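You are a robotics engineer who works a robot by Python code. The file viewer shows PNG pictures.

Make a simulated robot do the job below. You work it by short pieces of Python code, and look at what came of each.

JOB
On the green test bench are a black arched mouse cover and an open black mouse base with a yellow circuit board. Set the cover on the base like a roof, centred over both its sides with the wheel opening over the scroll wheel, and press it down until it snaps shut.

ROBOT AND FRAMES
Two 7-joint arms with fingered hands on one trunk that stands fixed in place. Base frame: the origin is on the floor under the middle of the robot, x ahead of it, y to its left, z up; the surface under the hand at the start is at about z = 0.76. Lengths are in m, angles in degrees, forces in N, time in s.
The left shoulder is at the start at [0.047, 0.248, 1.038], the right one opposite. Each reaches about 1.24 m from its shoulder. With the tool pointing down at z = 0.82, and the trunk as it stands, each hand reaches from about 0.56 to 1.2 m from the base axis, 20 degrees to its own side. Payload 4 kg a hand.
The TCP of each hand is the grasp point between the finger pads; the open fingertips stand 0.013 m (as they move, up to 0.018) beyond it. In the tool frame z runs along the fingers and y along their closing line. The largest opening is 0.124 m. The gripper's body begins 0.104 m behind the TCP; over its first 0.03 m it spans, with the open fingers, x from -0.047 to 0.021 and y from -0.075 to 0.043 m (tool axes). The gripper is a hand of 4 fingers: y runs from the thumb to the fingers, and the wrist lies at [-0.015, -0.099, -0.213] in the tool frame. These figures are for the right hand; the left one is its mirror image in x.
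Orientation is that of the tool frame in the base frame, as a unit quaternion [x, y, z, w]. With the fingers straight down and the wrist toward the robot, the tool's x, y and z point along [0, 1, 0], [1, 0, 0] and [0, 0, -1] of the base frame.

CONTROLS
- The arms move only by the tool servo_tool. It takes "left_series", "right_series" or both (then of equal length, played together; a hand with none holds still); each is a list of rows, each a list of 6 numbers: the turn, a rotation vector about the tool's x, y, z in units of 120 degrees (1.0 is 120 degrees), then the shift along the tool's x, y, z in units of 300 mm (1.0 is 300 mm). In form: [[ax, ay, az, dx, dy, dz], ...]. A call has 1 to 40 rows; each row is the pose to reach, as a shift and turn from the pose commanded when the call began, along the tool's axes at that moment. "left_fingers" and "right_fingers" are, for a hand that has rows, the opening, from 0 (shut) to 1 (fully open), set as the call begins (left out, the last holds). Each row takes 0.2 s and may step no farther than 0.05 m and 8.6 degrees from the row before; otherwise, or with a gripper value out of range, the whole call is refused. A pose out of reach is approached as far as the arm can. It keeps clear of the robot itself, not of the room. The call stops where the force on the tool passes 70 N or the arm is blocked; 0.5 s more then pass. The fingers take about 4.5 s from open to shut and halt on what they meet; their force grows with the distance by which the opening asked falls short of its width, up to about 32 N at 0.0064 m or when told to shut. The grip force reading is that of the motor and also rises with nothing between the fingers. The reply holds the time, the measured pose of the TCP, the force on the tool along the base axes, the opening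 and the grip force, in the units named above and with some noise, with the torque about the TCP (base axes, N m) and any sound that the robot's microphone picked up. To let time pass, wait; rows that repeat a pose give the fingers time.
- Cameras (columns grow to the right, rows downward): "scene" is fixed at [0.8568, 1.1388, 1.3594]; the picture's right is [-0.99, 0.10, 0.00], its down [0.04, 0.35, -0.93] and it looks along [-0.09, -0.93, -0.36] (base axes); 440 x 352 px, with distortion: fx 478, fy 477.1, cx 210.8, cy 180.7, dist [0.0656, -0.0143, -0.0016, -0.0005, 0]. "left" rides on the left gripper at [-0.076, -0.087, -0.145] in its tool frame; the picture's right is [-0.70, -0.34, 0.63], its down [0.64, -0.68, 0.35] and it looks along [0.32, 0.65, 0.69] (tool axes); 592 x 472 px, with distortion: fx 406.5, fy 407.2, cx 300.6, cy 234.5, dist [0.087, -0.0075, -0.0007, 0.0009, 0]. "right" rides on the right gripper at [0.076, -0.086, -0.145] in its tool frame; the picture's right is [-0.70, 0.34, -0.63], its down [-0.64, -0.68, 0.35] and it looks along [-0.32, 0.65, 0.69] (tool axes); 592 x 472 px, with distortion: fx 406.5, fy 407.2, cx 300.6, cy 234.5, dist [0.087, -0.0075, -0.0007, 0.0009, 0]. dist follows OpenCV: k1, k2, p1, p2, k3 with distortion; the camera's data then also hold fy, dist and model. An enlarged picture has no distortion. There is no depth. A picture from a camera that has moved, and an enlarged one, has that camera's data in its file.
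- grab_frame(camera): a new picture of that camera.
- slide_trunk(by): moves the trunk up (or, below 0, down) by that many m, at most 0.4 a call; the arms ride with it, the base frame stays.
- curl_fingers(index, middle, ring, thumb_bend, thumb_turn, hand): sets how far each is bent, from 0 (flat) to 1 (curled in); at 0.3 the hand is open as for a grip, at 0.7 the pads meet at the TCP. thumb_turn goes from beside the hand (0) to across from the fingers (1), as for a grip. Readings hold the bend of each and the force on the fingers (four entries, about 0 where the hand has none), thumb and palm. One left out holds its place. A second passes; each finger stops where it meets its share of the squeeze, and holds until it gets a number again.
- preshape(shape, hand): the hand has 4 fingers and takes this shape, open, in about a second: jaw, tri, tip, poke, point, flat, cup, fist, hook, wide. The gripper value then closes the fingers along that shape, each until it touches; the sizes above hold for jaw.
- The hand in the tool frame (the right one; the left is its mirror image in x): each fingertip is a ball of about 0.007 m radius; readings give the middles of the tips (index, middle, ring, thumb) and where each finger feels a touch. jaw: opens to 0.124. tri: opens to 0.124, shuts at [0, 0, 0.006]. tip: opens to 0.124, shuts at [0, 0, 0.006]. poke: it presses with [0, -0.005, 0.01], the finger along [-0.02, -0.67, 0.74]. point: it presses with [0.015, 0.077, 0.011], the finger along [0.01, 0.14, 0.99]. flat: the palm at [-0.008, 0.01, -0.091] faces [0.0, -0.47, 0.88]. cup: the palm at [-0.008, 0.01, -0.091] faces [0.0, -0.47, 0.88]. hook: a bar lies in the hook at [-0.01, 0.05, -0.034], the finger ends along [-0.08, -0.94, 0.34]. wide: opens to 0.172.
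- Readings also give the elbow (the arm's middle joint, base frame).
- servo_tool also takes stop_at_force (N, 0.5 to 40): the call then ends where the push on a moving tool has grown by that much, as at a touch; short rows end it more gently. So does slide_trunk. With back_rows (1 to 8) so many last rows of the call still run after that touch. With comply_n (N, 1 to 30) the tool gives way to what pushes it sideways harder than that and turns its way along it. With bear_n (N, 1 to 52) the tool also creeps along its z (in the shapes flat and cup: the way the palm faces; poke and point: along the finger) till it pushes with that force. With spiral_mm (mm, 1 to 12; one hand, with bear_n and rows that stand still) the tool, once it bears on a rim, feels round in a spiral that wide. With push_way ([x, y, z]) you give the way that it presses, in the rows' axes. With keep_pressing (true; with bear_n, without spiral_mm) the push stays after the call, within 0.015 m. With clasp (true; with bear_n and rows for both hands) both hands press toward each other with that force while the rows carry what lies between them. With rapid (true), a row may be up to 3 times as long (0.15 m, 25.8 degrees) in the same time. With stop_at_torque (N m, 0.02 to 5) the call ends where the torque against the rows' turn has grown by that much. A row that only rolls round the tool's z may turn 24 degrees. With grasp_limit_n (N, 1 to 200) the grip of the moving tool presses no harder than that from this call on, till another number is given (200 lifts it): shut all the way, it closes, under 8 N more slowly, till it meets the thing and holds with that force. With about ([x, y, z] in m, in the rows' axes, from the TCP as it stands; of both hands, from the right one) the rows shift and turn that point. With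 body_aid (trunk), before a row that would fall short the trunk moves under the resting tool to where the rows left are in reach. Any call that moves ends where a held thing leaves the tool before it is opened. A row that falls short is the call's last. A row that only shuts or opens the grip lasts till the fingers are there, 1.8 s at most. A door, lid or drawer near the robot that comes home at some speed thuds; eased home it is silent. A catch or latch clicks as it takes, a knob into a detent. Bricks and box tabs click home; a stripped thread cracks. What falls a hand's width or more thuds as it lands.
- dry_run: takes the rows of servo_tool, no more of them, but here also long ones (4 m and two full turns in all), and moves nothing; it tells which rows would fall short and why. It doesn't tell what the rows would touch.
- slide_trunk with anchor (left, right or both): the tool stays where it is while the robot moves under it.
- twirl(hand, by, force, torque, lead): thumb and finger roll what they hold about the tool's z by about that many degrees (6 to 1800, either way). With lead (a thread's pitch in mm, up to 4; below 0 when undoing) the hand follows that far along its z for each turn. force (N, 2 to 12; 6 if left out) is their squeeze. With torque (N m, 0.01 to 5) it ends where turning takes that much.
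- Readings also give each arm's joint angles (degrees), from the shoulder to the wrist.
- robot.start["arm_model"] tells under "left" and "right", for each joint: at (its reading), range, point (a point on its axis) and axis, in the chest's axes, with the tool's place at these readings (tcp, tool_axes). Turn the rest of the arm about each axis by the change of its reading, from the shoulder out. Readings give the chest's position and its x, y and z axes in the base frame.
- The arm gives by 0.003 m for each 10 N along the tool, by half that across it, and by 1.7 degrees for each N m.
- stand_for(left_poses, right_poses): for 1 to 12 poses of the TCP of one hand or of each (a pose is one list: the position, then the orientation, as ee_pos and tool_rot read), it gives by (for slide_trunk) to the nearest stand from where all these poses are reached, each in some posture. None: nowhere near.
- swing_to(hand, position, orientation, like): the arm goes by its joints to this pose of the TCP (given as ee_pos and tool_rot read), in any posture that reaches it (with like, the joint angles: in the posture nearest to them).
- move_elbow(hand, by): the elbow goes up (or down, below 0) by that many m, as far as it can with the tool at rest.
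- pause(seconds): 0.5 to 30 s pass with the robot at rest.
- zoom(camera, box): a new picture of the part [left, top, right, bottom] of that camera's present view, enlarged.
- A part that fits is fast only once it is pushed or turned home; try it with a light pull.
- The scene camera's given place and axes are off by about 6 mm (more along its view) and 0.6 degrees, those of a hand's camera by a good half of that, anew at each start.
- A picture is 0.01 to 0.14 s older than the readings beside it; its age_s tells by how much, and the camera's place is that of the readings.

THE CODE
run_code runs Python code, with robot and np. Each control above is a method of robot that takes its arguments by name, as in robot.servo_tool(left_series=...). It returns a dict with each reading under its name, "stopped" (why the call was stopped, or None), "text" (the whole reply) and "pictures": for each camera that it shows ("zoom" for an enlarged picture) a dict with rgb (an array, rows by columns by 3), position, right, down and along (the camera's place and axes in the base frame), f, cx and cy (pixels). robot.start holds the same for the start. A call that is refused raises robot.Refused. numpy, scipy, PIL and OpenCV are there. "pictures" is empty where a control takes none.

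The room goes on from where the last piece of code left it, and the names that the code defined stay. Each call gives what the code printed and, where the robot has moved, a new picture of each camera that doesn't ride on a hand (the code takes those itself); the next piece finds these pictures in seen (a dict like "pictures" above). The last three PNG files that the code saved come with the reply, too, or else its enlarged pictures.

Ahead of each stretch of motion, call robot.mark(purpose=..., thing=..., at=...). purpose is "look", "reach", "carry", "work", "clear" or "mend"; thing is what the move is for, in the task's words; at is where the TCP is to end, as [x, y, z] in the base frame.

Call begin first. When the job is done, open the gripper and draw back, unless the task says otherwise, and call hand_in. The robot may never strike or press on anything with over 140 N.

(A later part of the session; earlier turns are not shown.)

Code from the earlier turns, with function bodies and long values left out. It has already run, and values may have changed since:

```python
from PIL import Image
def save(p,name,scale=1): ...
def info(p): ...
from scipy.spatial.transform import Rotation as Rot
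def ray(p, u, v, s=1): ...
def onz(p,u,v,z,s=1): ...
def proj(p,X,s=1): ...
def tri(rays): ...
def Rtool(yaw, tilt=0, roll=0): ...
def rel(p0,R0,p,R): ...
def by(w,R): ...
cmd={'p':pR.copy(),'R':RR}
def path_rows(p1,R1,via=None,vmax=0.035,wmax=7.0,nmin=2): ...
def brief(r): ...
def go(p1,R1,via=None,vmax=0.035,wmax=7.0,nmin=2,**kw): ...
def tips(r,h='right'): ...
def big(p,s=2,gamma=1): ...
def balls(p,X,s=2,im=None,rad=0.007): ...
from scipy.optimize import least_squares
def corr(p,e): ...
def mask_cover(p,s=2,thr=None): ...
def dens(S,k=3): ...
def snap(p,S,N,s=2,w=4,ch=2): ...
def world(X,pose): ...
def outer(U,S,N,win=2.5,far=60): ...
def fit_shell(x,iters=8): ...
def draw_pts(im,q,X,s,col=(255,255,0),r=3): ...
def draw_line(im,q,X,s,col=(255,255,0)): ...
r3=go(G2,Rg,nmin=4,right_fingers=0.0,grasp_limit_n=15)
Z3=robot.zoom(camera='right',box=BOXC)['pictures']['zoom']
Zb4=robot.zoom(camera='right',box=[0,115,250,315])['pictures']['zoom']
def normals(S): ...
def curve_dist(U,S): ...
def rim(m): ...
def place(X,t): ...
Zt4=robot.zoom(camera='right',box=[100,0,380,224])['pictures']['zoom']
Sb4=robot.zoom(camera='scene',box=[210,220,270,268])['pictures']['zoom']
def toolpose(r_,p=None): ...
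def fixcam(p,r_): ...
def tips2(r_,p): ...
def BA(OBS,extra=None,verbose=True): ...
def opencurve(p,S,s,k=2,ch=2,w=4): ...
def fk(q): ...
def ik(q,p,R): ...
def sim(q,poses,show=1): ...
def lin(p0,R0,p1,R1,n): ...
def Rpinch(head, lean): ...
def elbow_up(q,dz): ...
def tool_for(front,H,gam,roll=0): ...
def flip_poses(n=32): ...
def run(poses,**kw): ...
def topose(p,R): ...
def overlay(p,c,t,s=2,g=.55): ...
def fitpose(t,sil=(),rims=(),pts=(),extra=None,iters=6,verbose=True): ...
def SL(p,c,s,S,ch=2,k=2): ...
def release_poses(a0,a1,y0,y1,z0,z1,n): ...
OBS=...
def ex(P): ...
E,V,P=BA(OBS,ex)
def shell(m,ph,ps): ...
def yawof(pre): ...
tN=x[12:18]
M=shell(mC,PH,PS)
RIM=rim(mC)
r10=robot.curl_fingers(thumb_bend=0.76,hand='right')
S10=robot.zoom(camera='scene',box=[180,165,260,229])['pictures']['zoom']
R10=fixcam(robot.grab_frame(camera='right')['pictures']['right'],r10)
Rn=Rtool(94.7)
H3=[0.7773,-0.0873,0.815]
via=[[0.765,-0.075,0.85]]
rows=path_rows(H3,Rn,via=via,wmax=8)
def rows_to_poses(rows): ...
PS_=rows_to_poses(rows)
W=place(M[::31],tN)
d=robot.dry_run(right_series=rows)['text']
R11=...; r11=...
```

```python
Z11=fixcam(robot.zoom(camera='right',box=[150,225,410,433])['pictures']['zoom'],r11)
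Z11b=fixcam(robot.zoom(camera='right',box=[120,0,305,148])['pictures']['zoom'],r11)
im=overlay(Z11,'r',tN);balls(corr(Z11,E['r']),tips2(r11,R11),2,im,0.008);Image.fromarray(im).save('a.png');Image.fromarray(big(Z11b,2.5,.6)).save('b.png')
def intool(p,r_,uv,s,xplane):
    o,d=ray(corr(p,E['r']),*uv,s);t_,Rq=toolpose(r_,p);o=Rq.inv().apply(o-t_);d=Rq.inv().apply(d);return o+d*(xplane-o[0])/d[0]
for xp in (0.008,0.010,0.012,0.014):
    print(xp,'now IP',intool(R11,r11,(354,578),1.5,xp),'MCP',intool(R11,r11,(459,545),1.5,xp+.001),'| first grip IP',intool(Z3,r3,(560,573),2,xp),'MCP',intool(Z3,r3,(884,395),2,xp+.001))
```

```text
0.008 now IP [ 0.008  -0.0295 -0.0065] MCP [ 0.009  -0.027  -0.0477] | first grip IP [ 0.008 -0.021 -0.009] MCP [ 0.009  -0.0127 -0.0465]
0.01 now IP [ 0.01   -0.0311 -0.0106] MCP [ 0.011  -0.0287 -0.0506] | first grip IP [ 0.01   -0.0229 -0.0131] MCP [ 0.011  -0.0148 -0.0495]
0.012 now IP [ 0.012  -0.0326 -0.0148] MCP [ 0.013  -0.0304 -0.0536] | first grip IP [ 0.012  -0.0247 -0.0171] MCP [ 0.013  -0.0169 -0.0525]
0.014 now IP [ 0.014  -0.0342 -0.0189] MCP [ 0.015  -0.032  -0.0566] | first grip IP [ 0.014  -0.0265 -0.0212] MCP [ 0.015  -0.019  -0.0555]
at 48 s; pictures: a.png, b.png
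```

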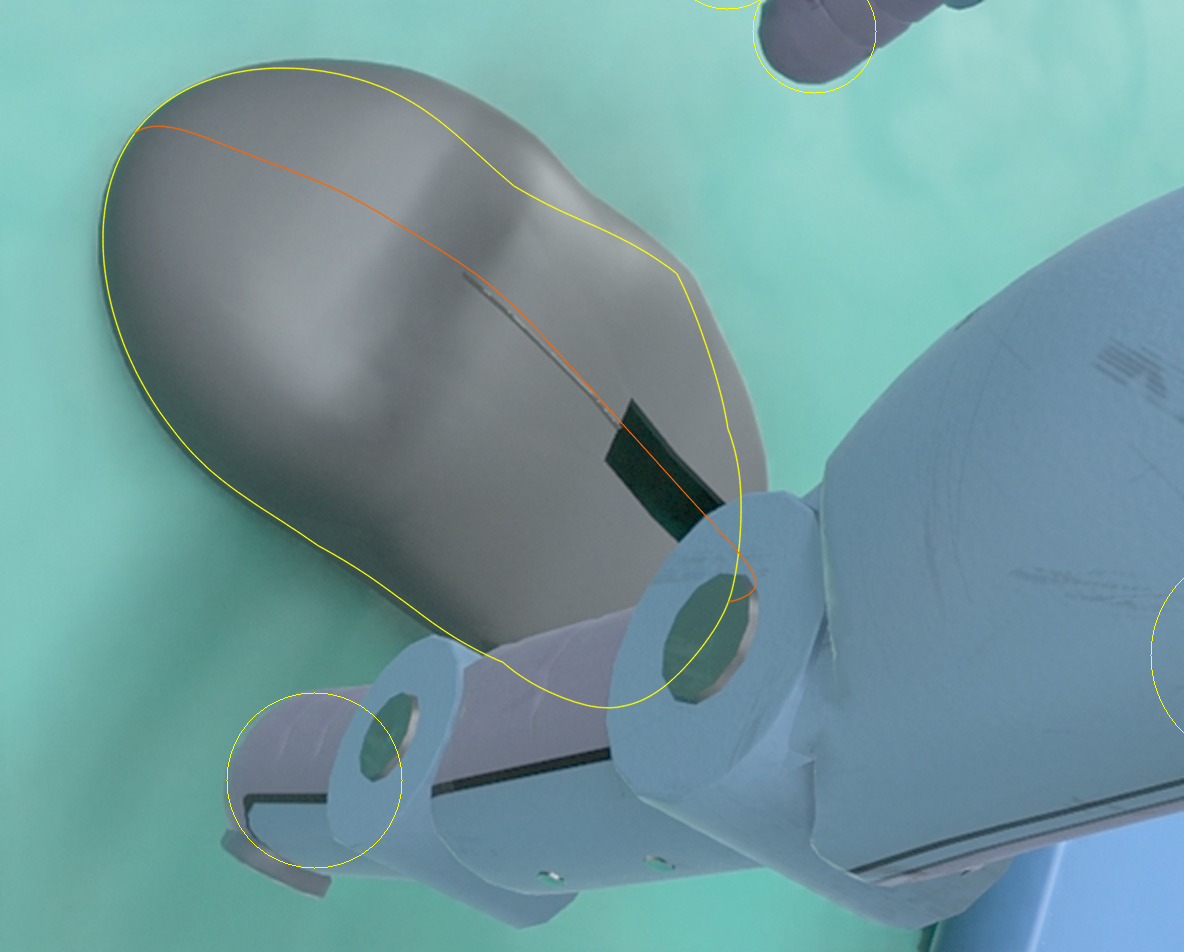

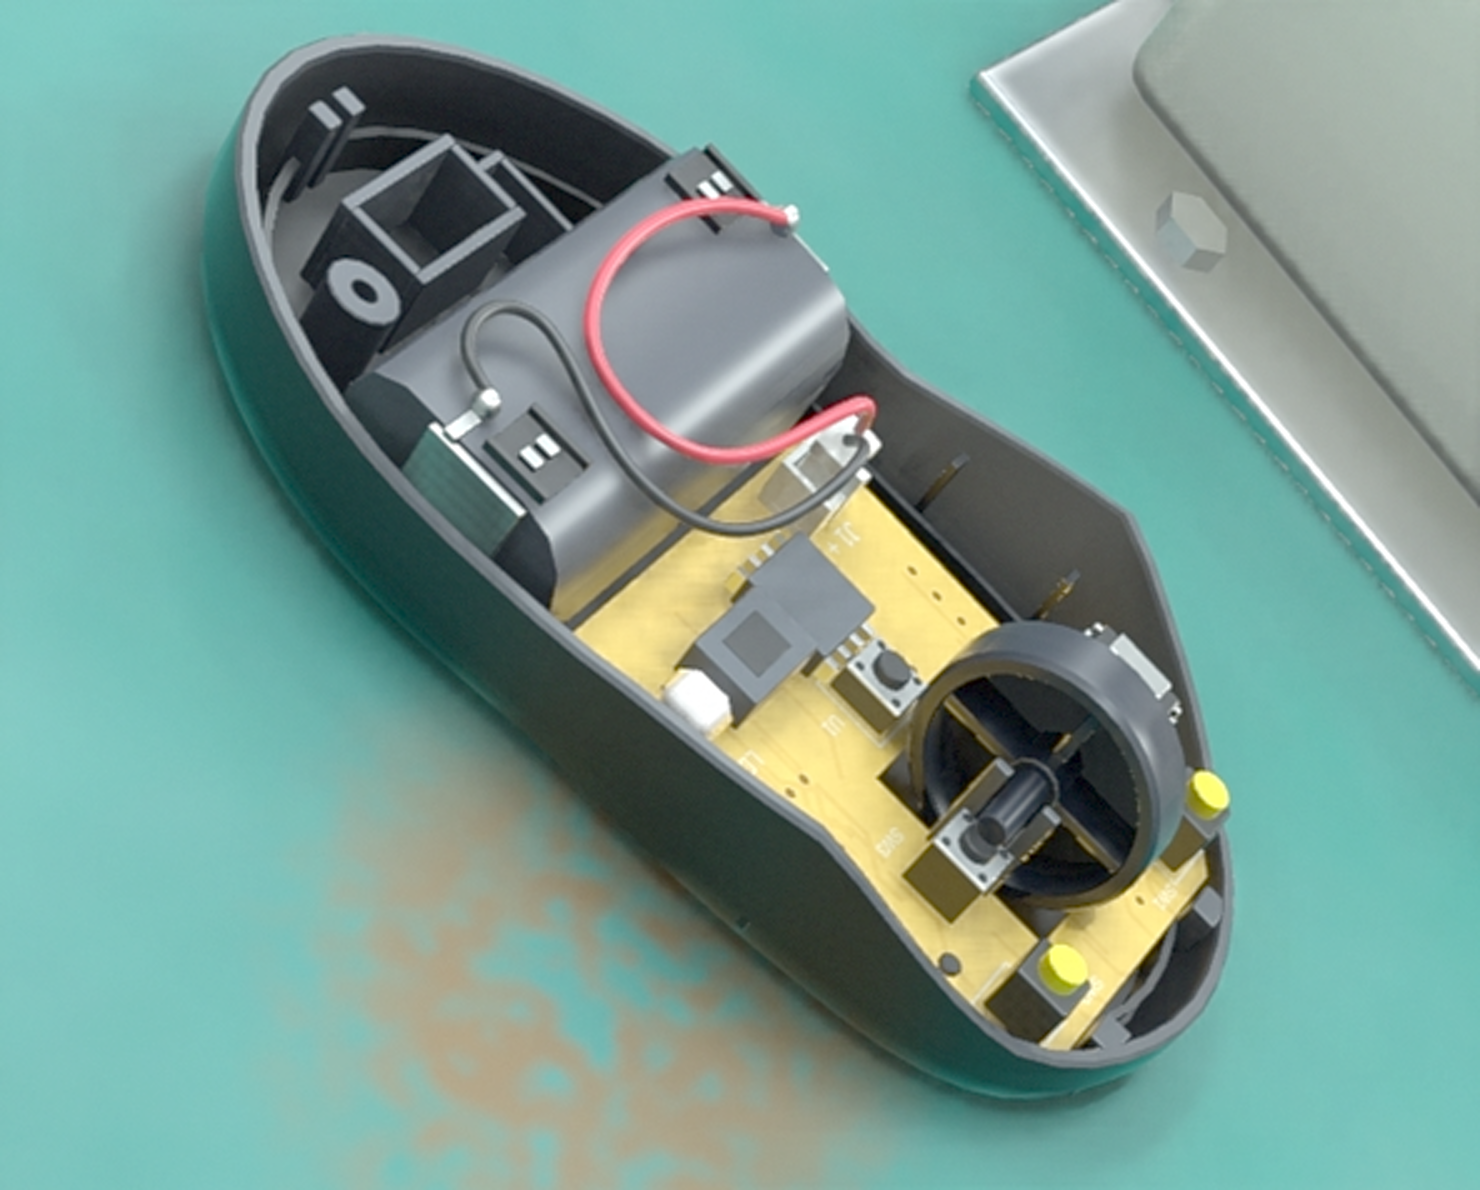

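```python
for n,a in (('bYL',(1211,791)),('bYR',(1067,966)),('bDPI',(894,667)),('bSold',(791,214)),('bChip',(756,643)),('bPkL',(1132,514)),('bEnc',(1140,667)),('bW1',(721,181)),('bW2',(707,191))):
    OBS.append((Z11b,'r',11,2.5,a,n,.0002))
for n,a,b in (('bPkR',(820,838),(563,476)),('bW3',(547,446),(974,510)),('bW4',(532,458),(968,495)),('bSoldR',(487,403),(1019,485)),('bBoss',(364,291),(1189,587)),('bT1',(348,101),(1371,656)),('bT2',(325,114),(1362,639))):
    OBS+=[(Z11b,'r',11,2.5,a,n,.0002),(Sb4,'s',None,4,b,n,.0003)]
OBS+=[(Z11b,'r',11,2.5,(980,74),'plate2',.0003),(Zt4,'r',4,2.5,(88,511),'plate2',.0003)]
OBS+=[(Z11,'r',11,2,(465,274),'dS',.00015),(Z11,'r',11,2,(632,398),'dRL',.00015),(Z11,'r',11,2,(604,460),'dRR',.00015)]
E,V,P=BA(OBS,ex)
rimB11=[(236,150),(247,100),(275,60),(320,38),(370,34),(440,43),(520,67),(600,105),(670,148),(880,340),(920,380),(990,420),(1070,470),(1132,514),(1160,580),(1185,670),(1205,750),(1229,860),(1233,920),(1222,985),(1190,1032),(1140,1060),(1080,1066),(1025,1059),(990,1035),(940,985),(880,915),(820,838),(760,795),(680,733),(600,670),(520,603),(440,530),(370,455),(315,385),(272,305),(245,220)]
rimB4=[(40,68),(130,98),(210,142),(440,325),(480,365),(560,412),(640,465),(702,513),(735,590),(760,680),(769,760),(762,850),(742,935),(700,1005),(640,1062),(570,1100),(490,1117),(420,1113),(340,1078),(260,1030),(150,955),(60,880)]
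rimBs=np.array([(258,460),(272,400),(305,358),(420,268),(490,218),(563,176),(650,190),(740,207),(820,218),(1150,214),(1240,238),(1330,272),(1395,315),(1430,370),(1418,420),(1370,462),(1290,500),(1190,525),(1080,538),(980,540),(890,530),(800,520),(724,514),(640,540),(540,570),(440,589),(370,574),(305,540),(268,500)])+[0,300]
BR=[(Z11b,'r',11,2.5,rimB11),(Zb4,'r',4,2.5,rimB4),(Sb4,'s',None,4,rimBs)]
def f(t):
    res=[]
    for p,c,v,s,S in BR:
        q=corr(p,E[c]+V[v]);X=place(RIM,t);d=(X.mean(0)-q['position'])@q['along']
        res+=list(curve_dist(proj(q,X,s),np.array(S,float))*d/(s*q['f'])*1000/.3)
    return np.array(res)
sol=least_squares(f,[651,62,770,4.5,0,0],loss='soft_l1');tB=sol.x;print('tB',tB,sol.cost,len(sol.fun),np.abs(sol.fun).max()*.3)
RB=Rot.from_euler('ZYX',tB[3:],degrees=True)
for k in P:
    if k[0]=='b' and k[1].isupper(): print(k,RB.inv().apply(P[k]*1000-tB[:3]))
print('cover',P['dS'],yawof('d'))
Image.fromarray(overlay(Z11b,'r',tB)).save('a.png');Image.fromarray(overlay(Sb4,'s',tB,3)).save('b.png')
```

```text
cost 32.21739364670663 n 120
{'s': array([ 0.0018,  0.0105,  0.0108, -0.0006,  0.0003,  0.0038]), 'r': array([-0.001 ,  0.0051,  0.0031,  0.0023, -0.0037, -0.0008])} [0.0011 0.001  0.001  0.0012 0.0014 0.0014 0.0013 0.0018 0.0013 0.0005
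 0.0004 0.0004]
bBoss [0.6316 0.0461 0.7712] [0.0003 0.0005 0.0004]
bChip [0.6702 0.0526 0.7713] [0.0003 0.0004 0.0004]
bDPI [0.6783 0.0636 0.7718] [0.0003 0.0004 0.0004]
bEnc [0.6923 0.0789 0.7803] [0.0003 0.0004 0.0004]
bPkL [0.6816 0.0955 0.7789] [0.0003 0.0004 0.0004]
bPkR [0.6862 0.033  0.7791] [0.0003 0.0004 0.0004]
bSold [0.6446 0.0862 0.7787] [0.0003 0.0004 0.0004]
bSoldR [0.6458 0.0392 0.7788] [0.0003 0.0004 0.0004]
bT1 [0.6181 0.0607 0.7712] [0.0003 0.0005 0.0004]
bT2 [0.6182 0.0574 0.7711] [0.0003 0.0005 0.0004]
bW1 [0.6393 0.0827 0.778 ] [0.0003 0.0004 0.0004]
bW2 [0.6394 0.0803 0.778 ] [0.0003 0.0004 0.0004]
bW3 [0.6504 0.042  0.778 ] [0.0003 0.0004 0.0004]
bW4 [0.6506 0.0394 0.7781] [0.0003 0.0004 0.0004]
bYL [0.704  0.0817 0.7752] [0.0003 0.0004 0.0004]
bYR [0.7065 0.0498 0.7752] [0.0002 0.0003 0.0004]
blue [0.6534 0.2925 0.8119] [0.0004 0.0008 0.0004]
btn [0.6986 0.2232 0.8207] [0.0004 0.0006 0.0004]
cFL [ 1.1215 -0.0657  0.778 ] [0.0004 0.0003 0.0004]
cFR [ 1.1215 -0.0756  0.7779] [0.0004 0.0003 0.0004]
cRL [ 1.0984 -0.0658  0.7833] [0.0004 0.0003 0.0004]
cRR [ 1.0984 -0.0756  0.7832] [0.0004 0.0003 0.0004]
cS [ 1.0681 -0.0706  0.788 ] [0.0004 0.0003 0.0004]
card1 [ 0.7317 -0.28    0.7629] [0.0005 0.0007 0.0006]
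card2 [ 0.7229 -0.1546  0.7628] [0.0003 0.0004 0.0006]
dFL [ 0.8202 -0.0441  0.7735] [0.0003 0.0003 0.0004]
dFR [ 0.821  -0.0539  0.7734] [0.0003 0.0003 0.0004]
dRL [ 0.7972 -0.0461  0.7788] [0.0002 0.0002 0.0004]
dRR [ 0.798  -0.0558  0.7787] [0.0002 0.0002 0.0004]
dS [ 0.7674 -0.0533  0.7835] [0.0002 0.0002 0.0004]
ink [ 0.9996 -0.3876  0.7782] [0.0011 0.0015 0.0013]
pin1 [0.7209 0.3197 0.8135] [0.0004 0.0008 0.0005]
pin2 [0.7211 0.3559 0.8135] [0.0004 0.0008 0.0005]
plate [0.8048 0.1503 0.7631] [0.0003 0.0005 0.0004]
plate2 [0.6365 0.15   0.763 ] [0.0004 0.001  0.0009]
tB [651.1356  61.9074 770.8382   4.3616   2.1402  -0.2054] 25.561724399710904 88 1.178679082169838
bBoss [-20.7199 -14.2778  -0.4472]
bChip [ 18.2243 -10.7137   1.1081]
bDPI [27.1552 -0.3833  1.9414]
bEnc [41.9367 13.7515 11.1197]
bPkL [32.5945 31.1819  9.4104]
bPkR [ 32.4311 -31.5335   9.3276]
bSold [-4.9393 24.6683  7.7406]
bSoldR [ -7.3433 -22.2884   7.5654]
bT1 [-33.0477   1.2942  -0.9183]
bT2 [-33.1225  -1.9528  -0.9699]
bW1 [-10.5001  21.6205   6.8772]
bW2 [-10.5578  19.1571   6.8596]
bW3 [ -2.4779 -19.87     6.9662]
bW4 [ -2.4693 -22.3822   7.1322]
bYL [54.0268 15.6513  6.4695]
bYR [ 54.0666 -16.2826   6.35  ]
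cover [ 0.7674 -0.0533  0.7835] 4.671649757457338
at 48 s; pictures: a.png, b.png
```

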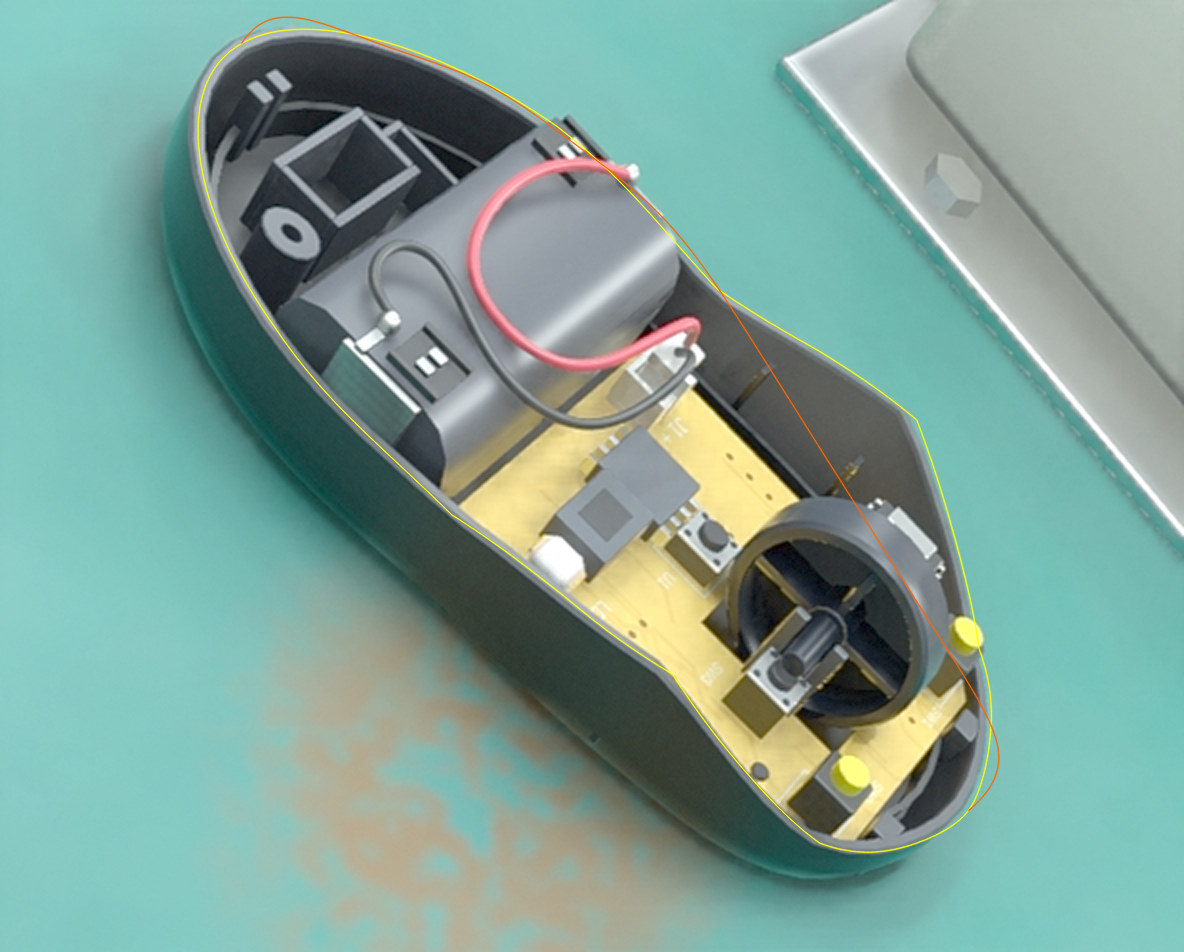

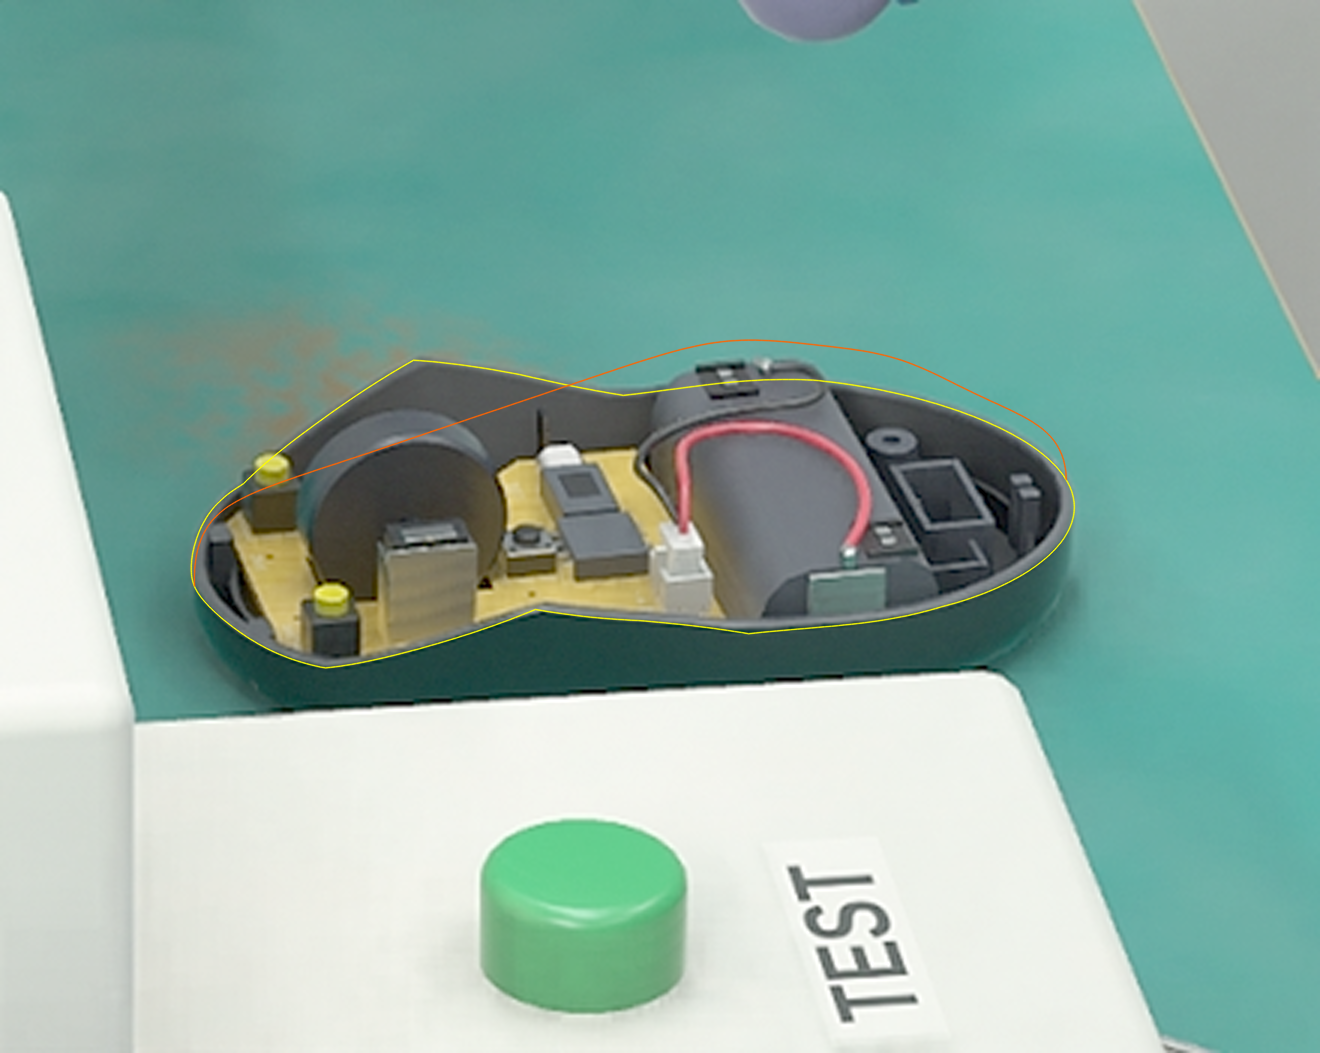

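```python
tB=np.array([650.6,61.6,770.8,4.4,2.1,0]);tN=np.r_[P['dS']*1000-[0,0,23.23],4.67,0,0]
Rn=Rtool(94.67,0,4.0)
th=np.array([0.005,-0.0306,0.0099])
thw=place(np.array([2.5,-38.8,0]),tN);thw[2]=0.7597+0.0085+0.001
G3=thw-Rn.apply(th);print(G3,G3+Rn.apply([0.0085,0.044,0.005]))
robot.mark(purpose='mend',thing='mouse cover',at=[float(v) for v in G3])
r=robot.curl_fingers(index=0.39,middle=0.39,hand='right');print(r['right_bend'],r['right_fingertips'])
if np.linalg.norm(np.array(r['right_fingertips'][3])-th)<0.0025:
    r12=go(G3,Rn,via=[G3+[0.0004,-0.006,0.025],G3+[0.0003,-0.005,0.004]],vmax=0.009,grasp_limit_n=6)
    Z12=fixcam(robot.zoom(camera='right',box=[160,205,420,413])['pictures']['zoom'],r12);print(tips2(r12,Z12))
    im=overlay(Z12,'r',tN);Image.fromarray(im).save('a.png')
```

```text
[ 0.7755 -0.0603  0.7769] [ 0.7635 -0.0176  0.7689]
[0.36, 0.39, 0.95, 0.42, 0.98] [[0.008, 0.0595, 0.0054], [-0.0091, 0.0558, 0.0051], [-0.024, -0.0111, -0.0669], [0.0049, -0.0242, 0.0104]]
at 50 s; pictures: scene
```

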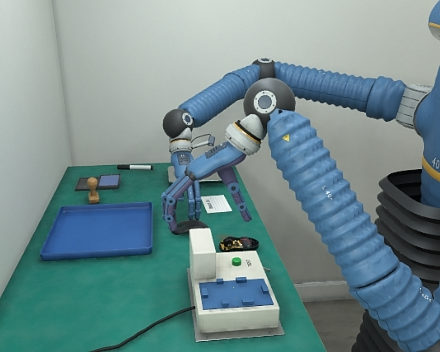

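```python
r12=go([0.7763,-0.070,0.805],Rn,vmax=0.009)
Z12=fixcam(robot.zoom(camera='right',box=[160,225,420,433])['pictures']['zoom'],r12);print(tips2(r12,Z12))
im=overlay(Z12,'r',tN);Image.fromarray(im).save('a.png')
```

```text
stopped: None
clock: 51.1
right_ee_pos: [0.777, -0.0692, 0.8051]
right_tool_rot: [-0.043, 0.999, -0.033, 0.002]
right_wrist_force: [-0.3, 0.5, 0.1]
right_ft_torque: [-0.05, 0.02, 0.04]
right_grip_width: 0.0647
right_grasp_force: 0.1
right_shape: fingers
right_bend: [0.37, 0.39, 0.95, 0.42, 0.98]
right_finger forces: [0.0, 0.0, 0.1, 0.2, 0.0, 0.0]
right_fingertips: [[0.0073, 0.0588, 0.0064], [-0.0092, 0.055, 0.0047], [-0.024, -0.0111, -0.0669], [0.0062, -0.0204, 0.0113]]
right_joint angles: [111.8, 34.8, -107.8, 91.4, 124.9, -55.0, -51.2]
right_elbow: [0.4872, -0.5149, 1.1179]
right joints allow a turn about the tool's z of: [220.0, -130.0]
trunk travel left (down, up): [-0.204, 0.274]
chest position: [0.0143, 0.0007, 1.0446]
chest axes: [[0.9829, -0.0003, -0.1841], [0.0001, 1.0, -0.0008], [0.1841, 0.0007, 0.9829]]
[[ 0.7647 -0.0118  0.7948]
 [ 0.7815 -0.014   0.7968]
 [ 0.8014 -0.0737  0.8726]
 [ 0.7726 -0.0908  0.7952]]
at 51 s; pictures: scene, a.png
```

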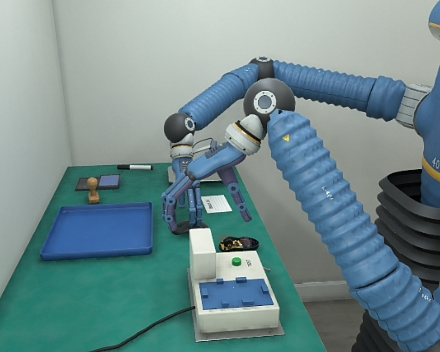

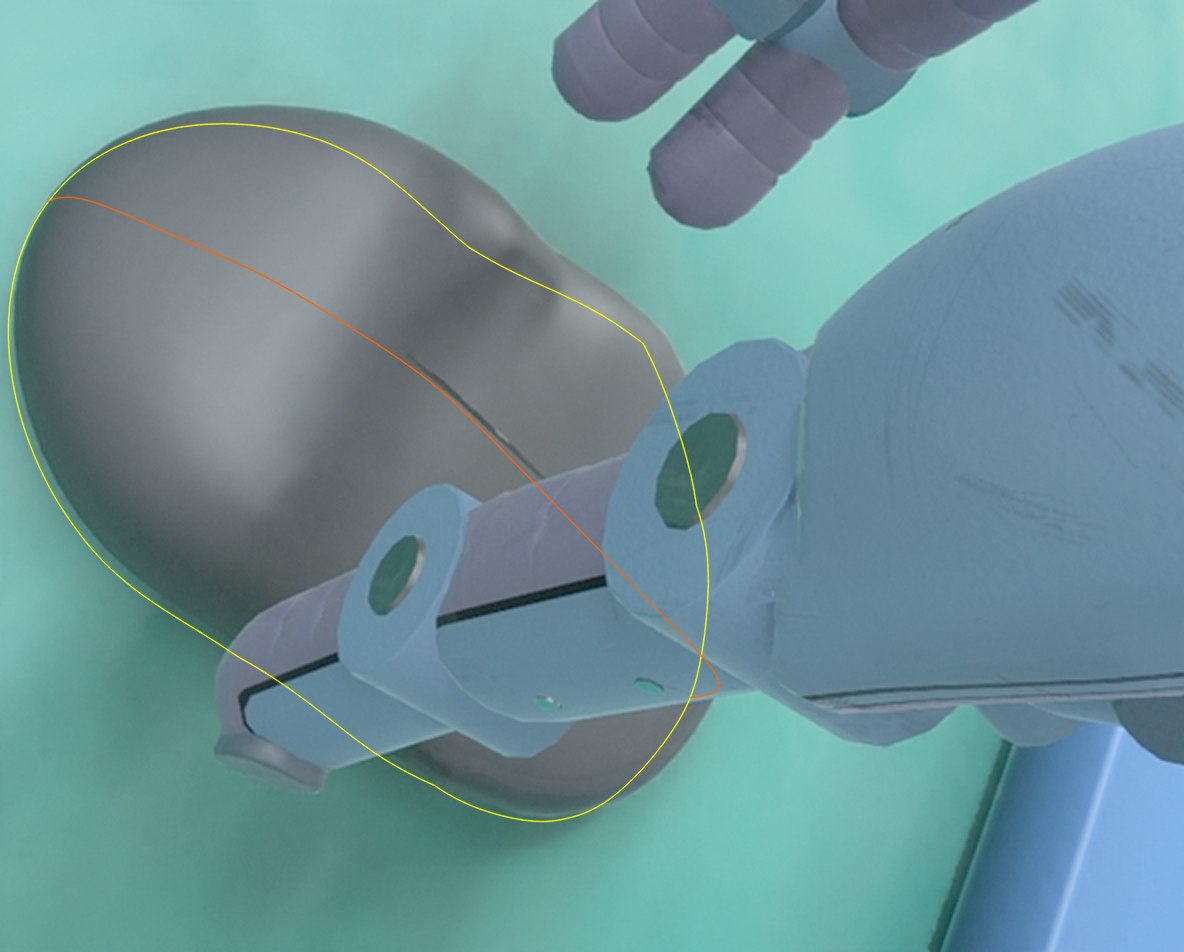

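```python
for xp in (0.010,0.012,0.014): print(intool(Z12,r12,(395,575),2,xp))
r=robot.curl_fingers(index=0.21,middle=0.21,hand='right');print(r['clock'],r['right_bend'],r['right_fingertips'])
r13=robot.curl_fingers(thumb_bend=0.74,thumb_turn=1.0,hand='right');brief(r13)
Z13=fixcam(robot.zoom(camera='right',box=[160,195,420,403])['pictures']['zoom'],r13);print(tips2(r13,Z13))
im=overlay(Z13,'r',tN);Image.fromarray(im).save('a.png')
```

```text
[ 0.01   -0.0149 -0.0053]
[ 0.012  -0.0169 -0.0096]
[ 0.014  -0.0189 -0.0139]
52.4 [0.24, 0.26, 0.95, 0.41, 0.98] [[0.0089, 0.0815, 0.0006], [-0.0105, 0.0775, 0.0036], [-0.024, -0.0111, -0.0669], [0.0058, -0.016, 0.0104]]
stopped: None
clock: 53.8
right_ee_pos: [0.777, -0.0691, 0.8052]
right_tool_rot: [-0.043, 0.999, -0.032, 0.002]
right_wrist_force: [0.2, -0.1, -0.7]
right_mean force: [0.12, -0.01, 0.11]
right_ft_torque: [-0.01, -0.01, 0.0]
right_grip_width: 0.0797
right_grasp_force: 0.0
right_shape: fingers
right_bend: [0.23, 0.23, 0.95, 0.32, 1.0]
right_finger forces: [0.0, 0.0, 0.0, 0.0, 0.0, 0.0]
right_fingertips: [[0.0088, 0.0831, -0.0005], [-0.0104, 0.0848, 0.0027], [-0.024, -0.0111, -0.0669], [-0.0008, -0.0097, 0.0097]]
right_joint angles: [111.8, 34.8, -107.7, 91.4, 124.9, -54.9, -51.2]
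right_elbow: [0.4872, -0.5149, 1.1179]
trunk travel left (down, up): [-0.204, 0.274]
chest position: [0.0142, 0.0007, 1.0447]
chest axes: [[0.9829, -0.0001, -0.1841], [0.0, 1.0, -0.0008], [0.1841, 0.0008, 0.9829]]
[[ 0.7611  0.0128  0.8003]
 [ 0.7801  0.0159  0.797 ]
 [ 0.8014 -0.0737  0.8727]
 [ 0.7787 -0.0793  0.7962]]
at 54 s; pictures: scene, a.png
```

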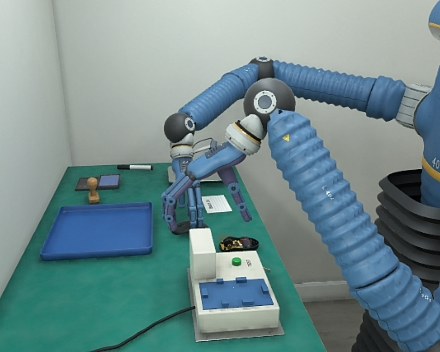

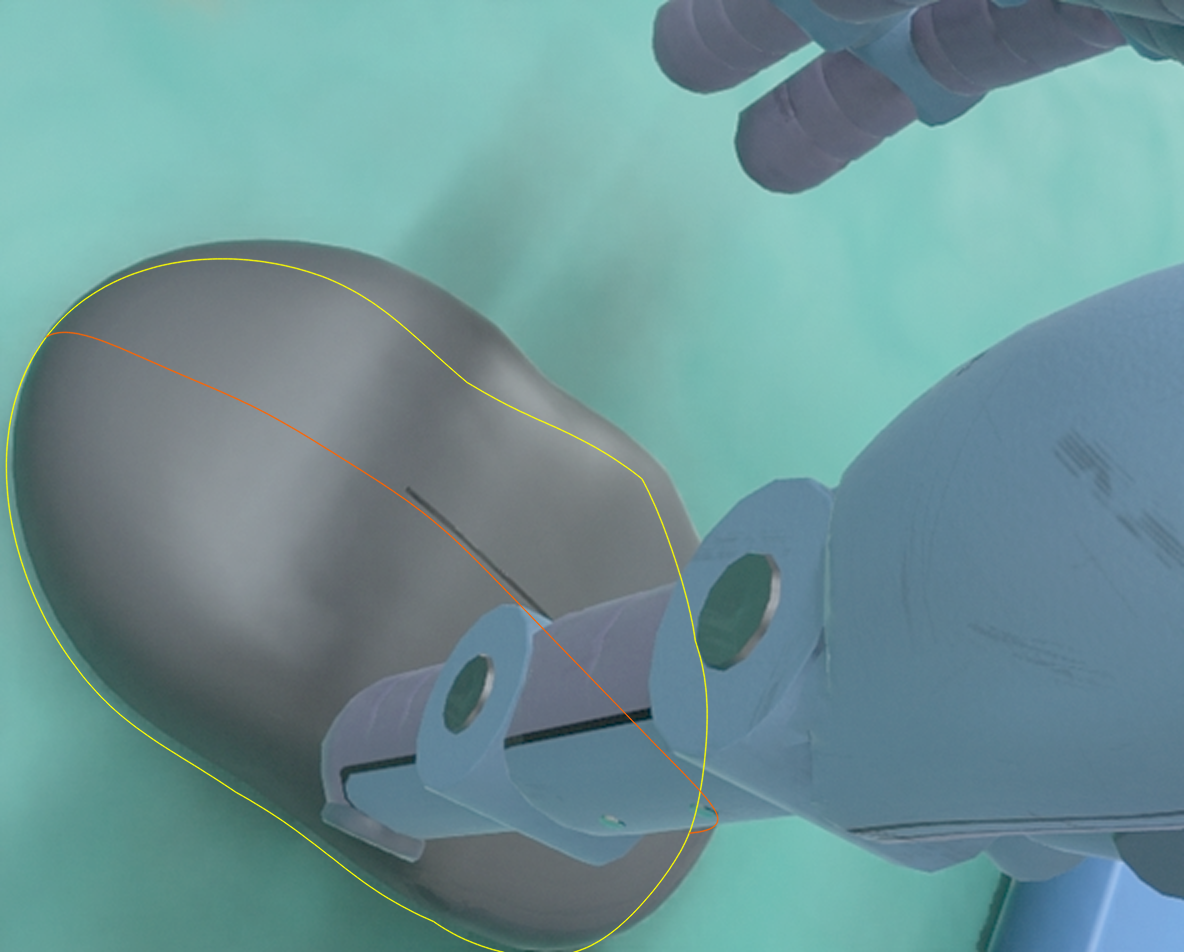

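```python
for xp in (0.005,0.007,0.009): print(intool(Z13,r13,(469,693),2,xp))
Rn=Rtool(94.67,0,3.3)
th=np.array([-0.0005,-0.0097,0.0097])
thw=place(np.array([8.0,-38.0-12,0]),tN);thw[2]=0.7697
G3=thw-Rn.apply(th);print(G3,G3+Rn.apply([0.0085,0.066,0.005]))
robot.mark(purpose='mend',thing='mouse cover',at=[float(v) for v in G3])
r14=go(G3,Rn,via=[G3+[0,-0.002,0.028],G3+[0,0,0.02]],vmax=0.009,grasp_limit_n=6)
Z14=fixcam(robot.zoom(camera='right',box=[160,175,420,383])['pictures']['zoom'],r14);T=tips2(r14,Z14);print(T)
RN=Rot.from_euler('ZYX',tN[3:],degrees=True);print(RN.inv().apply(T*1000-tN[:3]))
im=overlay(Z14,'r',tN);Image.fromarray(im).save('a.png')
```

```text
[ 0.005  -0.0103 -0.0075]
[ 0.007  -0.0124 -0.0114]
[ 0.009  -0.0144 -0.0153]
[ 0.7781 -0.0924  0.7788] [ 0.7643 -0.0277  0.77  ]
stopped: None
clock: 55.5
right_ee_pos: [0.778, -0.0926, 0.7786]
right_tool_rot: [-0.044, 0.999, -0.028, 0.002]
right_wrist_force: [0.3, -1.0, -0.2]
right_ft_torque: [0.02, -0.01, -0.02]
right_grip_width: 0.0753
right_grasp_force: 0.0
right_shape: fingers
right_bend: [0.23, 0.21, 0.95, 0.32, 1.0]
right_finger forces: [0.1, 0.0, 0.0, 0.1, 0.0, 0.1]
right_fingertips: [[0.0088, 0.0831, -0.0005], [-0.0103, 0.0875, 0.0034], [-0.024, -0.0111, -0.0669], [0.0001, -0.0065, 0.01]]
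right_joint angles: [110.8, 36.5, -109.1, 91.6, 125.5, -53.8, -54.1]
right_elbow: [0.481, -0.5275, 1.1059]
right joints allow a turn about the tool's z of: [50.0, -130.0]
trunk travel left (down, up): [-0.204, 0.274]
chest position: [0.0133, -0.0001, 1.0442]
chest axes: [[0.9827, -0.0002, -0.1853], [0.0, 1.0, -0.0007], [0.1853, 0.0007, 0.9827]]
[[ 0.762  -0.0107  0.7744]
 [ 0.7807 -0.0049  0.7703]
 [ 0.8024 -0.0978  0.8461]
 [ 0.7785 -0.0996  0.769 ]]
[[ -1.8869  42.9616  14.1497]
 [ 17.1962  47.2393  10.0366]
 [ 31.2987 -47.1781  85.7876]
 [  7.3108 -47.0382   8.7153]]
at 56 s; pictures: scene, a.png
```

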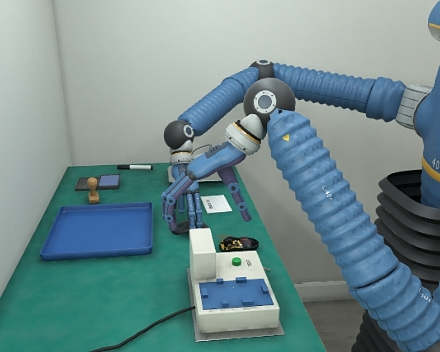

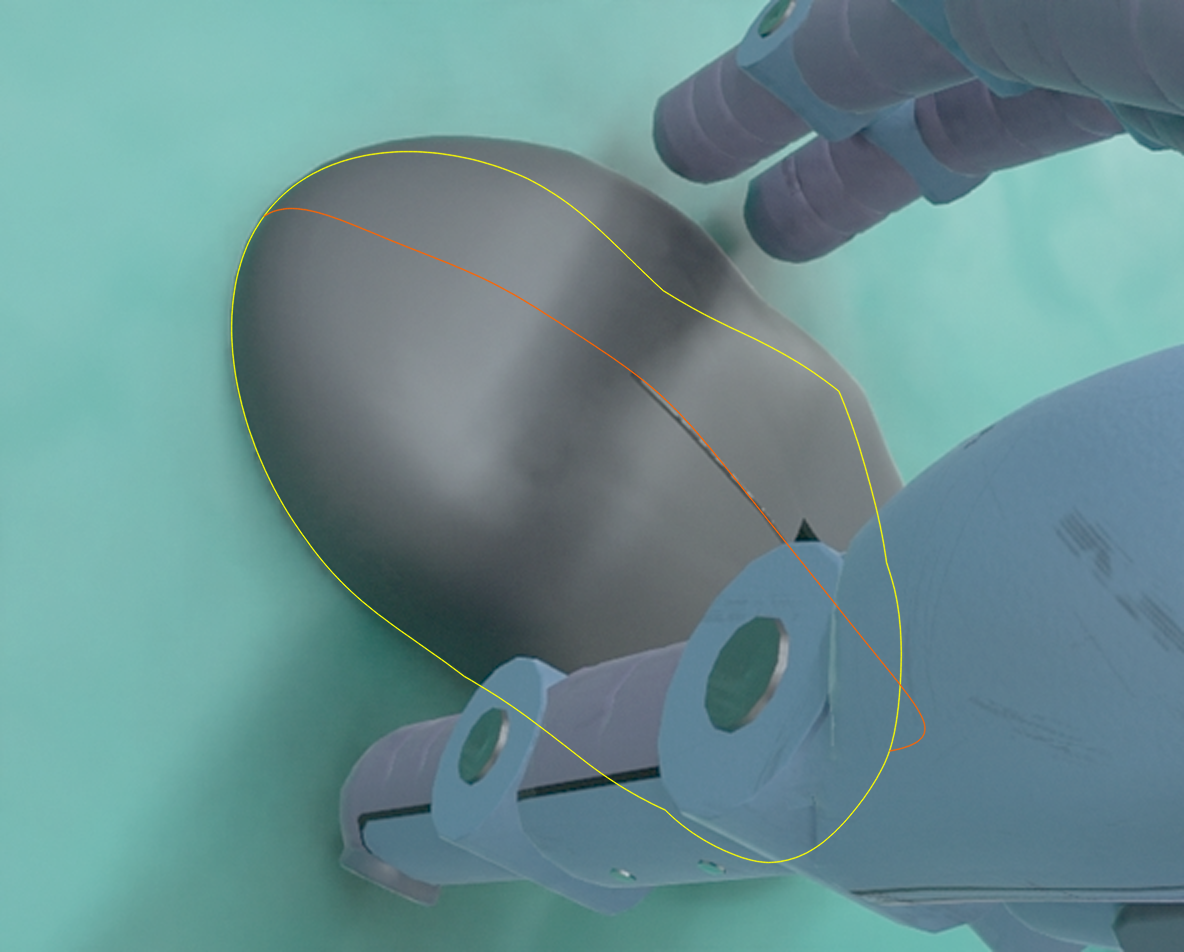

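```python
G4=G3+RN.apply([0,0.008,0])
robot.mark(purpose='mend',thing='mouse cover',at=[float(v) for v in G4])
r=go(G4,Rn,vmax=0.005)
r15=robot.curl_fingers(index=0.42,middle=0.42,hand='right');brief(r15)
BOXG=[160,175,420,383]
Z15=fixcam(robot.zoom(camera='right',box=BOXG)['pictures']['zoom'],r15);T=tips2(r15,Z15)
print(RN.inv().apply(T*1000-tN[:3]))
im=overlay(Z15,'r',tN);Image.fromarray(im).save('a.png')
```

```text
stopped: None
clock: 56.5
right_ee_pos: [0.7769, -0.0844, 0.7789]
right_tool_rot: [-0.043, 0.999, -0.028, 0.002]
right_wrist_force: [0.0, 0.1, 0.5]
right_ft_torque: [0.01, 0.02, -0.02]
right_grip_width: 0.0728
right_grasp_force: 0.1
right_shape: fingers
right_bend: [0.23, 0.21, 0.95, 0.41, 1.0]
right_finger forces: [0.0, 0.0, 0.0, 0.0, 0.0, 0.0]
right_fingertips: [[0.0088, 0.0831, -0.0005], [-0.0103, 0.0875, 0.0034], [-0.024, -0.0111, -0.0669], [0.0008, -0.0043, 0.0092]]
right_joint angles: [110.7, 35.9, -108.9, 91.5, 125.2, -53.5, -53.5]
right_elbow: [0.4846, -0.5273, 1.1042]
right joints allow a turn about the tool's z of: [40.0, -130.0]
trunk travel left (down, up): [-0.204, 0.274]
chest position: [0.0134, -0.0001, 1.0442]
chest axes: [[0.9827, -0.0002, -0.1855], [0.0, 1.0, -0.0007], [0.1855, 0.0007, 0.9827]]
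stopped: None
clock: 57.7
right_ee_pos: [0.7768, -0.084, 0.7794]
right_tool_rot: [-0.044, 0.999, -0.027, 0.002]
right_wrist_force: [-0.2, 0.5, 1.8]
right_mean force: [-0.08, 0.07, 0.45]
right_ft_torque: [0.09, -0.01, -0.03]
right_grip_width: 0.0569
right_grasp_force: 1.4
right_shape: fingers
right_bend: [0.31, 0.26, 0.95, 0.85, 1.0]
right_finger forces: [1.6, 0.9, 0.0, 0.0, 1.2, 0.0]
right_fingertips: [[0.0098, 0.0685, 0.0043], [-0.0087, 0.077, 0.0068], [-0.024, -0.0111, -0.0669], [0.0005, -0.0034, 0.0091]]
right_touch: [[0.0089, 0.063, 0.0054], [-0.0102, 0.0802, 0.0148], -, [0.0013, 0.0038, 0.0091]]
right_joint angles: [110.6, 36.0, -108.8, 91.5, 125.3, -53.5, -53.6]
right_elbow: [0.4846, -0.5273, 1.1042]
trunk travel left (down, up): [-0.204, 0.274]
chest position: [0.0133, -0.0, 1.0442]
chest axes: [[0.9827, -0.0001, -0.1854], [0.0, 1.0, -0.0008], [0.1854, 0.0008, 0.9827]]
[[ -3.3403  36.792   11.1434]
 [ 15.1134  45.2585   8.2232]
 [ 30.7883 -38.6609  86.5764]
 [  6.402  -35.2037  10.2292]]
at 58 s; pictures: scene, a.png
```

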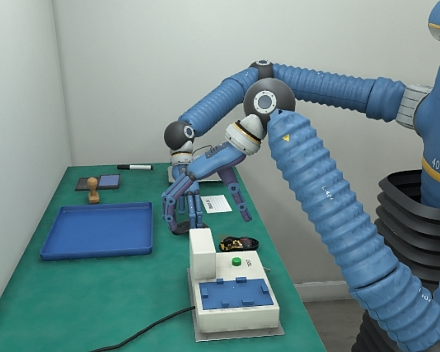

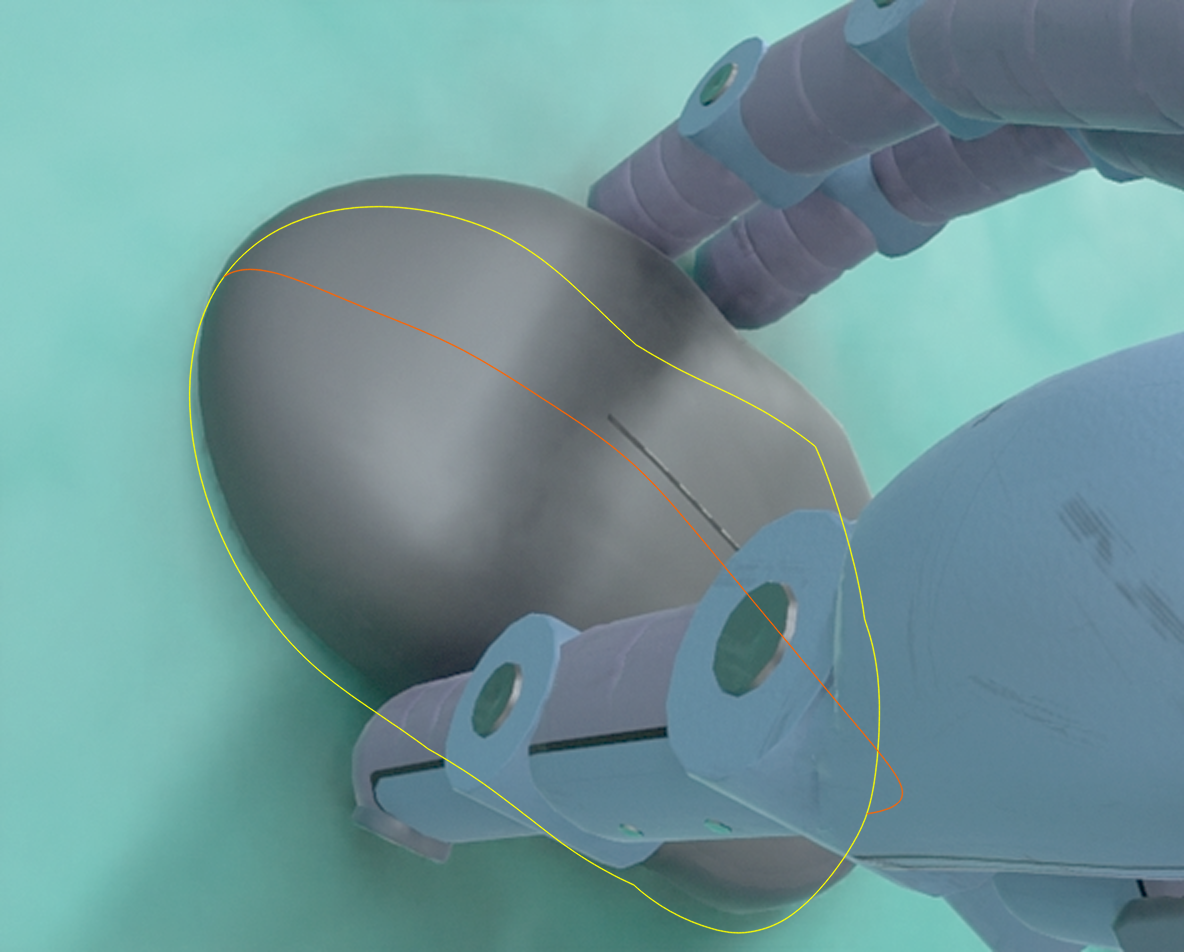

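```python
G5=G4+[0,0,0.0025]
robot.mark(purpose='mend',thing='mouse cover',at=[float(v) for v in G5])
r=go(G5,Rn,vmax=0.005)
r16=robot.curl_fingers(index=0.42,middle=0.42,hand='right');brief(r16)
Z16=fixcam(robot.zoom(camera='right',box=BOXG)['pictures']['zoom'],r16);T=tips2(r16,Z16)
S16=robot.zoom(camera='scene',box=[162,202,222,250])['pictures']['zoom']
print(RN.inv().apply(T*1000-tN[:3]))
Image.fromarray(overlay(Z16,'r',tN)).save('a.png');Image.fromarray(overlay(S16,'s',tN)).save('b.png')
```

```text
stopped: None
clock: 58.4
right_ee_pos: [0.7777, -0.0852, 0.7813]
right_tool_rot: [-0.044, 0.999, -0.028, 0.002]
right_wrist_force: [-0.1, -0.2, 0.5]
right_ft_torque: [-0.04, -0.05, 0.03]
right_grip_width: 0.0572
right_grasp_force: 1.1
right_shape: fingers
right_bend: [0.31, 0.27, 0.95, 0.86, 1.0]
right_finger forces: [1.0, 0.1, 0.0, 0.0, 1.1, 0.0]
right_fingertips: [[0.0099, 0.0673, 0.0047], [-0.0086, 0.0742, 0.0081], [-0.024, -0.0111, -0.0669], [-0.0008, -0.0036, 0.0099]]
right_touch: [[0.0087, 0.0607, 0.0056], -, -, [-0.0003, 0.0031, 0.01]]
right_joint angles: [110.8, 35.9, -108.7, 91.4, 125.3, -53.8, -53.5]
right_elbow: [0.4851, -0.5257, 1.1076]
right joints allow a turn about the tool's z of: [50.0, -130.0]
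trunk travel left (down, up): [-0.204, 0.274]
chest position: [0.0134, -0.0001, 1.0442]
chest axes: [[0.9827, -0.0002, -0.1855], [0.0, 1.0, -0.0007], [0.1855, 0.0007, 0.9827]]
stopped: None
clock: 59.3
right_ee_pos: [0.7778, -0.085, 0.7816]
right_tool_rot: [-0.044, 0.999, -0.028, 0.002]
right_wrist_force: [0.1, 0.1, -0.6]
right_mean force: [-0.07, 0.12, -0.04]
right_ft_torque: [-0.01, -0.02, -0.01]
right_grip_width: 0.0574
right_grasp_force: 1.1
right_shape: fingers
right_bend: [0.33, 0.32, 0.95, 0.83, 1.0]
right_finger forces: [0.7, 0.7, 0.0, 0.0, 1.5, 0.0]
right_fingertips: [[0.0088, 0.0643, 0.0057], [-0.0086, 0.0649, 0.0098], [-0.024, -0.0111, -0.0669], [-0.0017, -0.008, 0.0104]]
right_touch: [[0.0092, 0.058, 0.0069], [-0.0094, 0.0596, 0.0113], -, [0.0001, -0.0009, 0.0102]]
right_joint angles: [110.8, 35.9, -108.7, 91.4, 125.3, -53.8, -53.5]
right_elbow: [0.4851, -0.5257, 1.1076]
trunk travel left (down, up): [-0.204, 0.274]
chest position: [0.0134, -0.0, 1.0442]
chest axes: [[0.9827, -0.0001, -0.1854], [0.0, 1.0, -0.0008], [0.1854, 0.0007, 0.9827]]
[[ -1.4245  31.4246  12.0175]
 [ 15.9817  31.9089   7.9285]
 [ 31.6778 -39.5673  88.804 ]
 [  9.5562 -40.9541  11.4031]]
at 59 s; pictures: scene, a.png, b.png
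```

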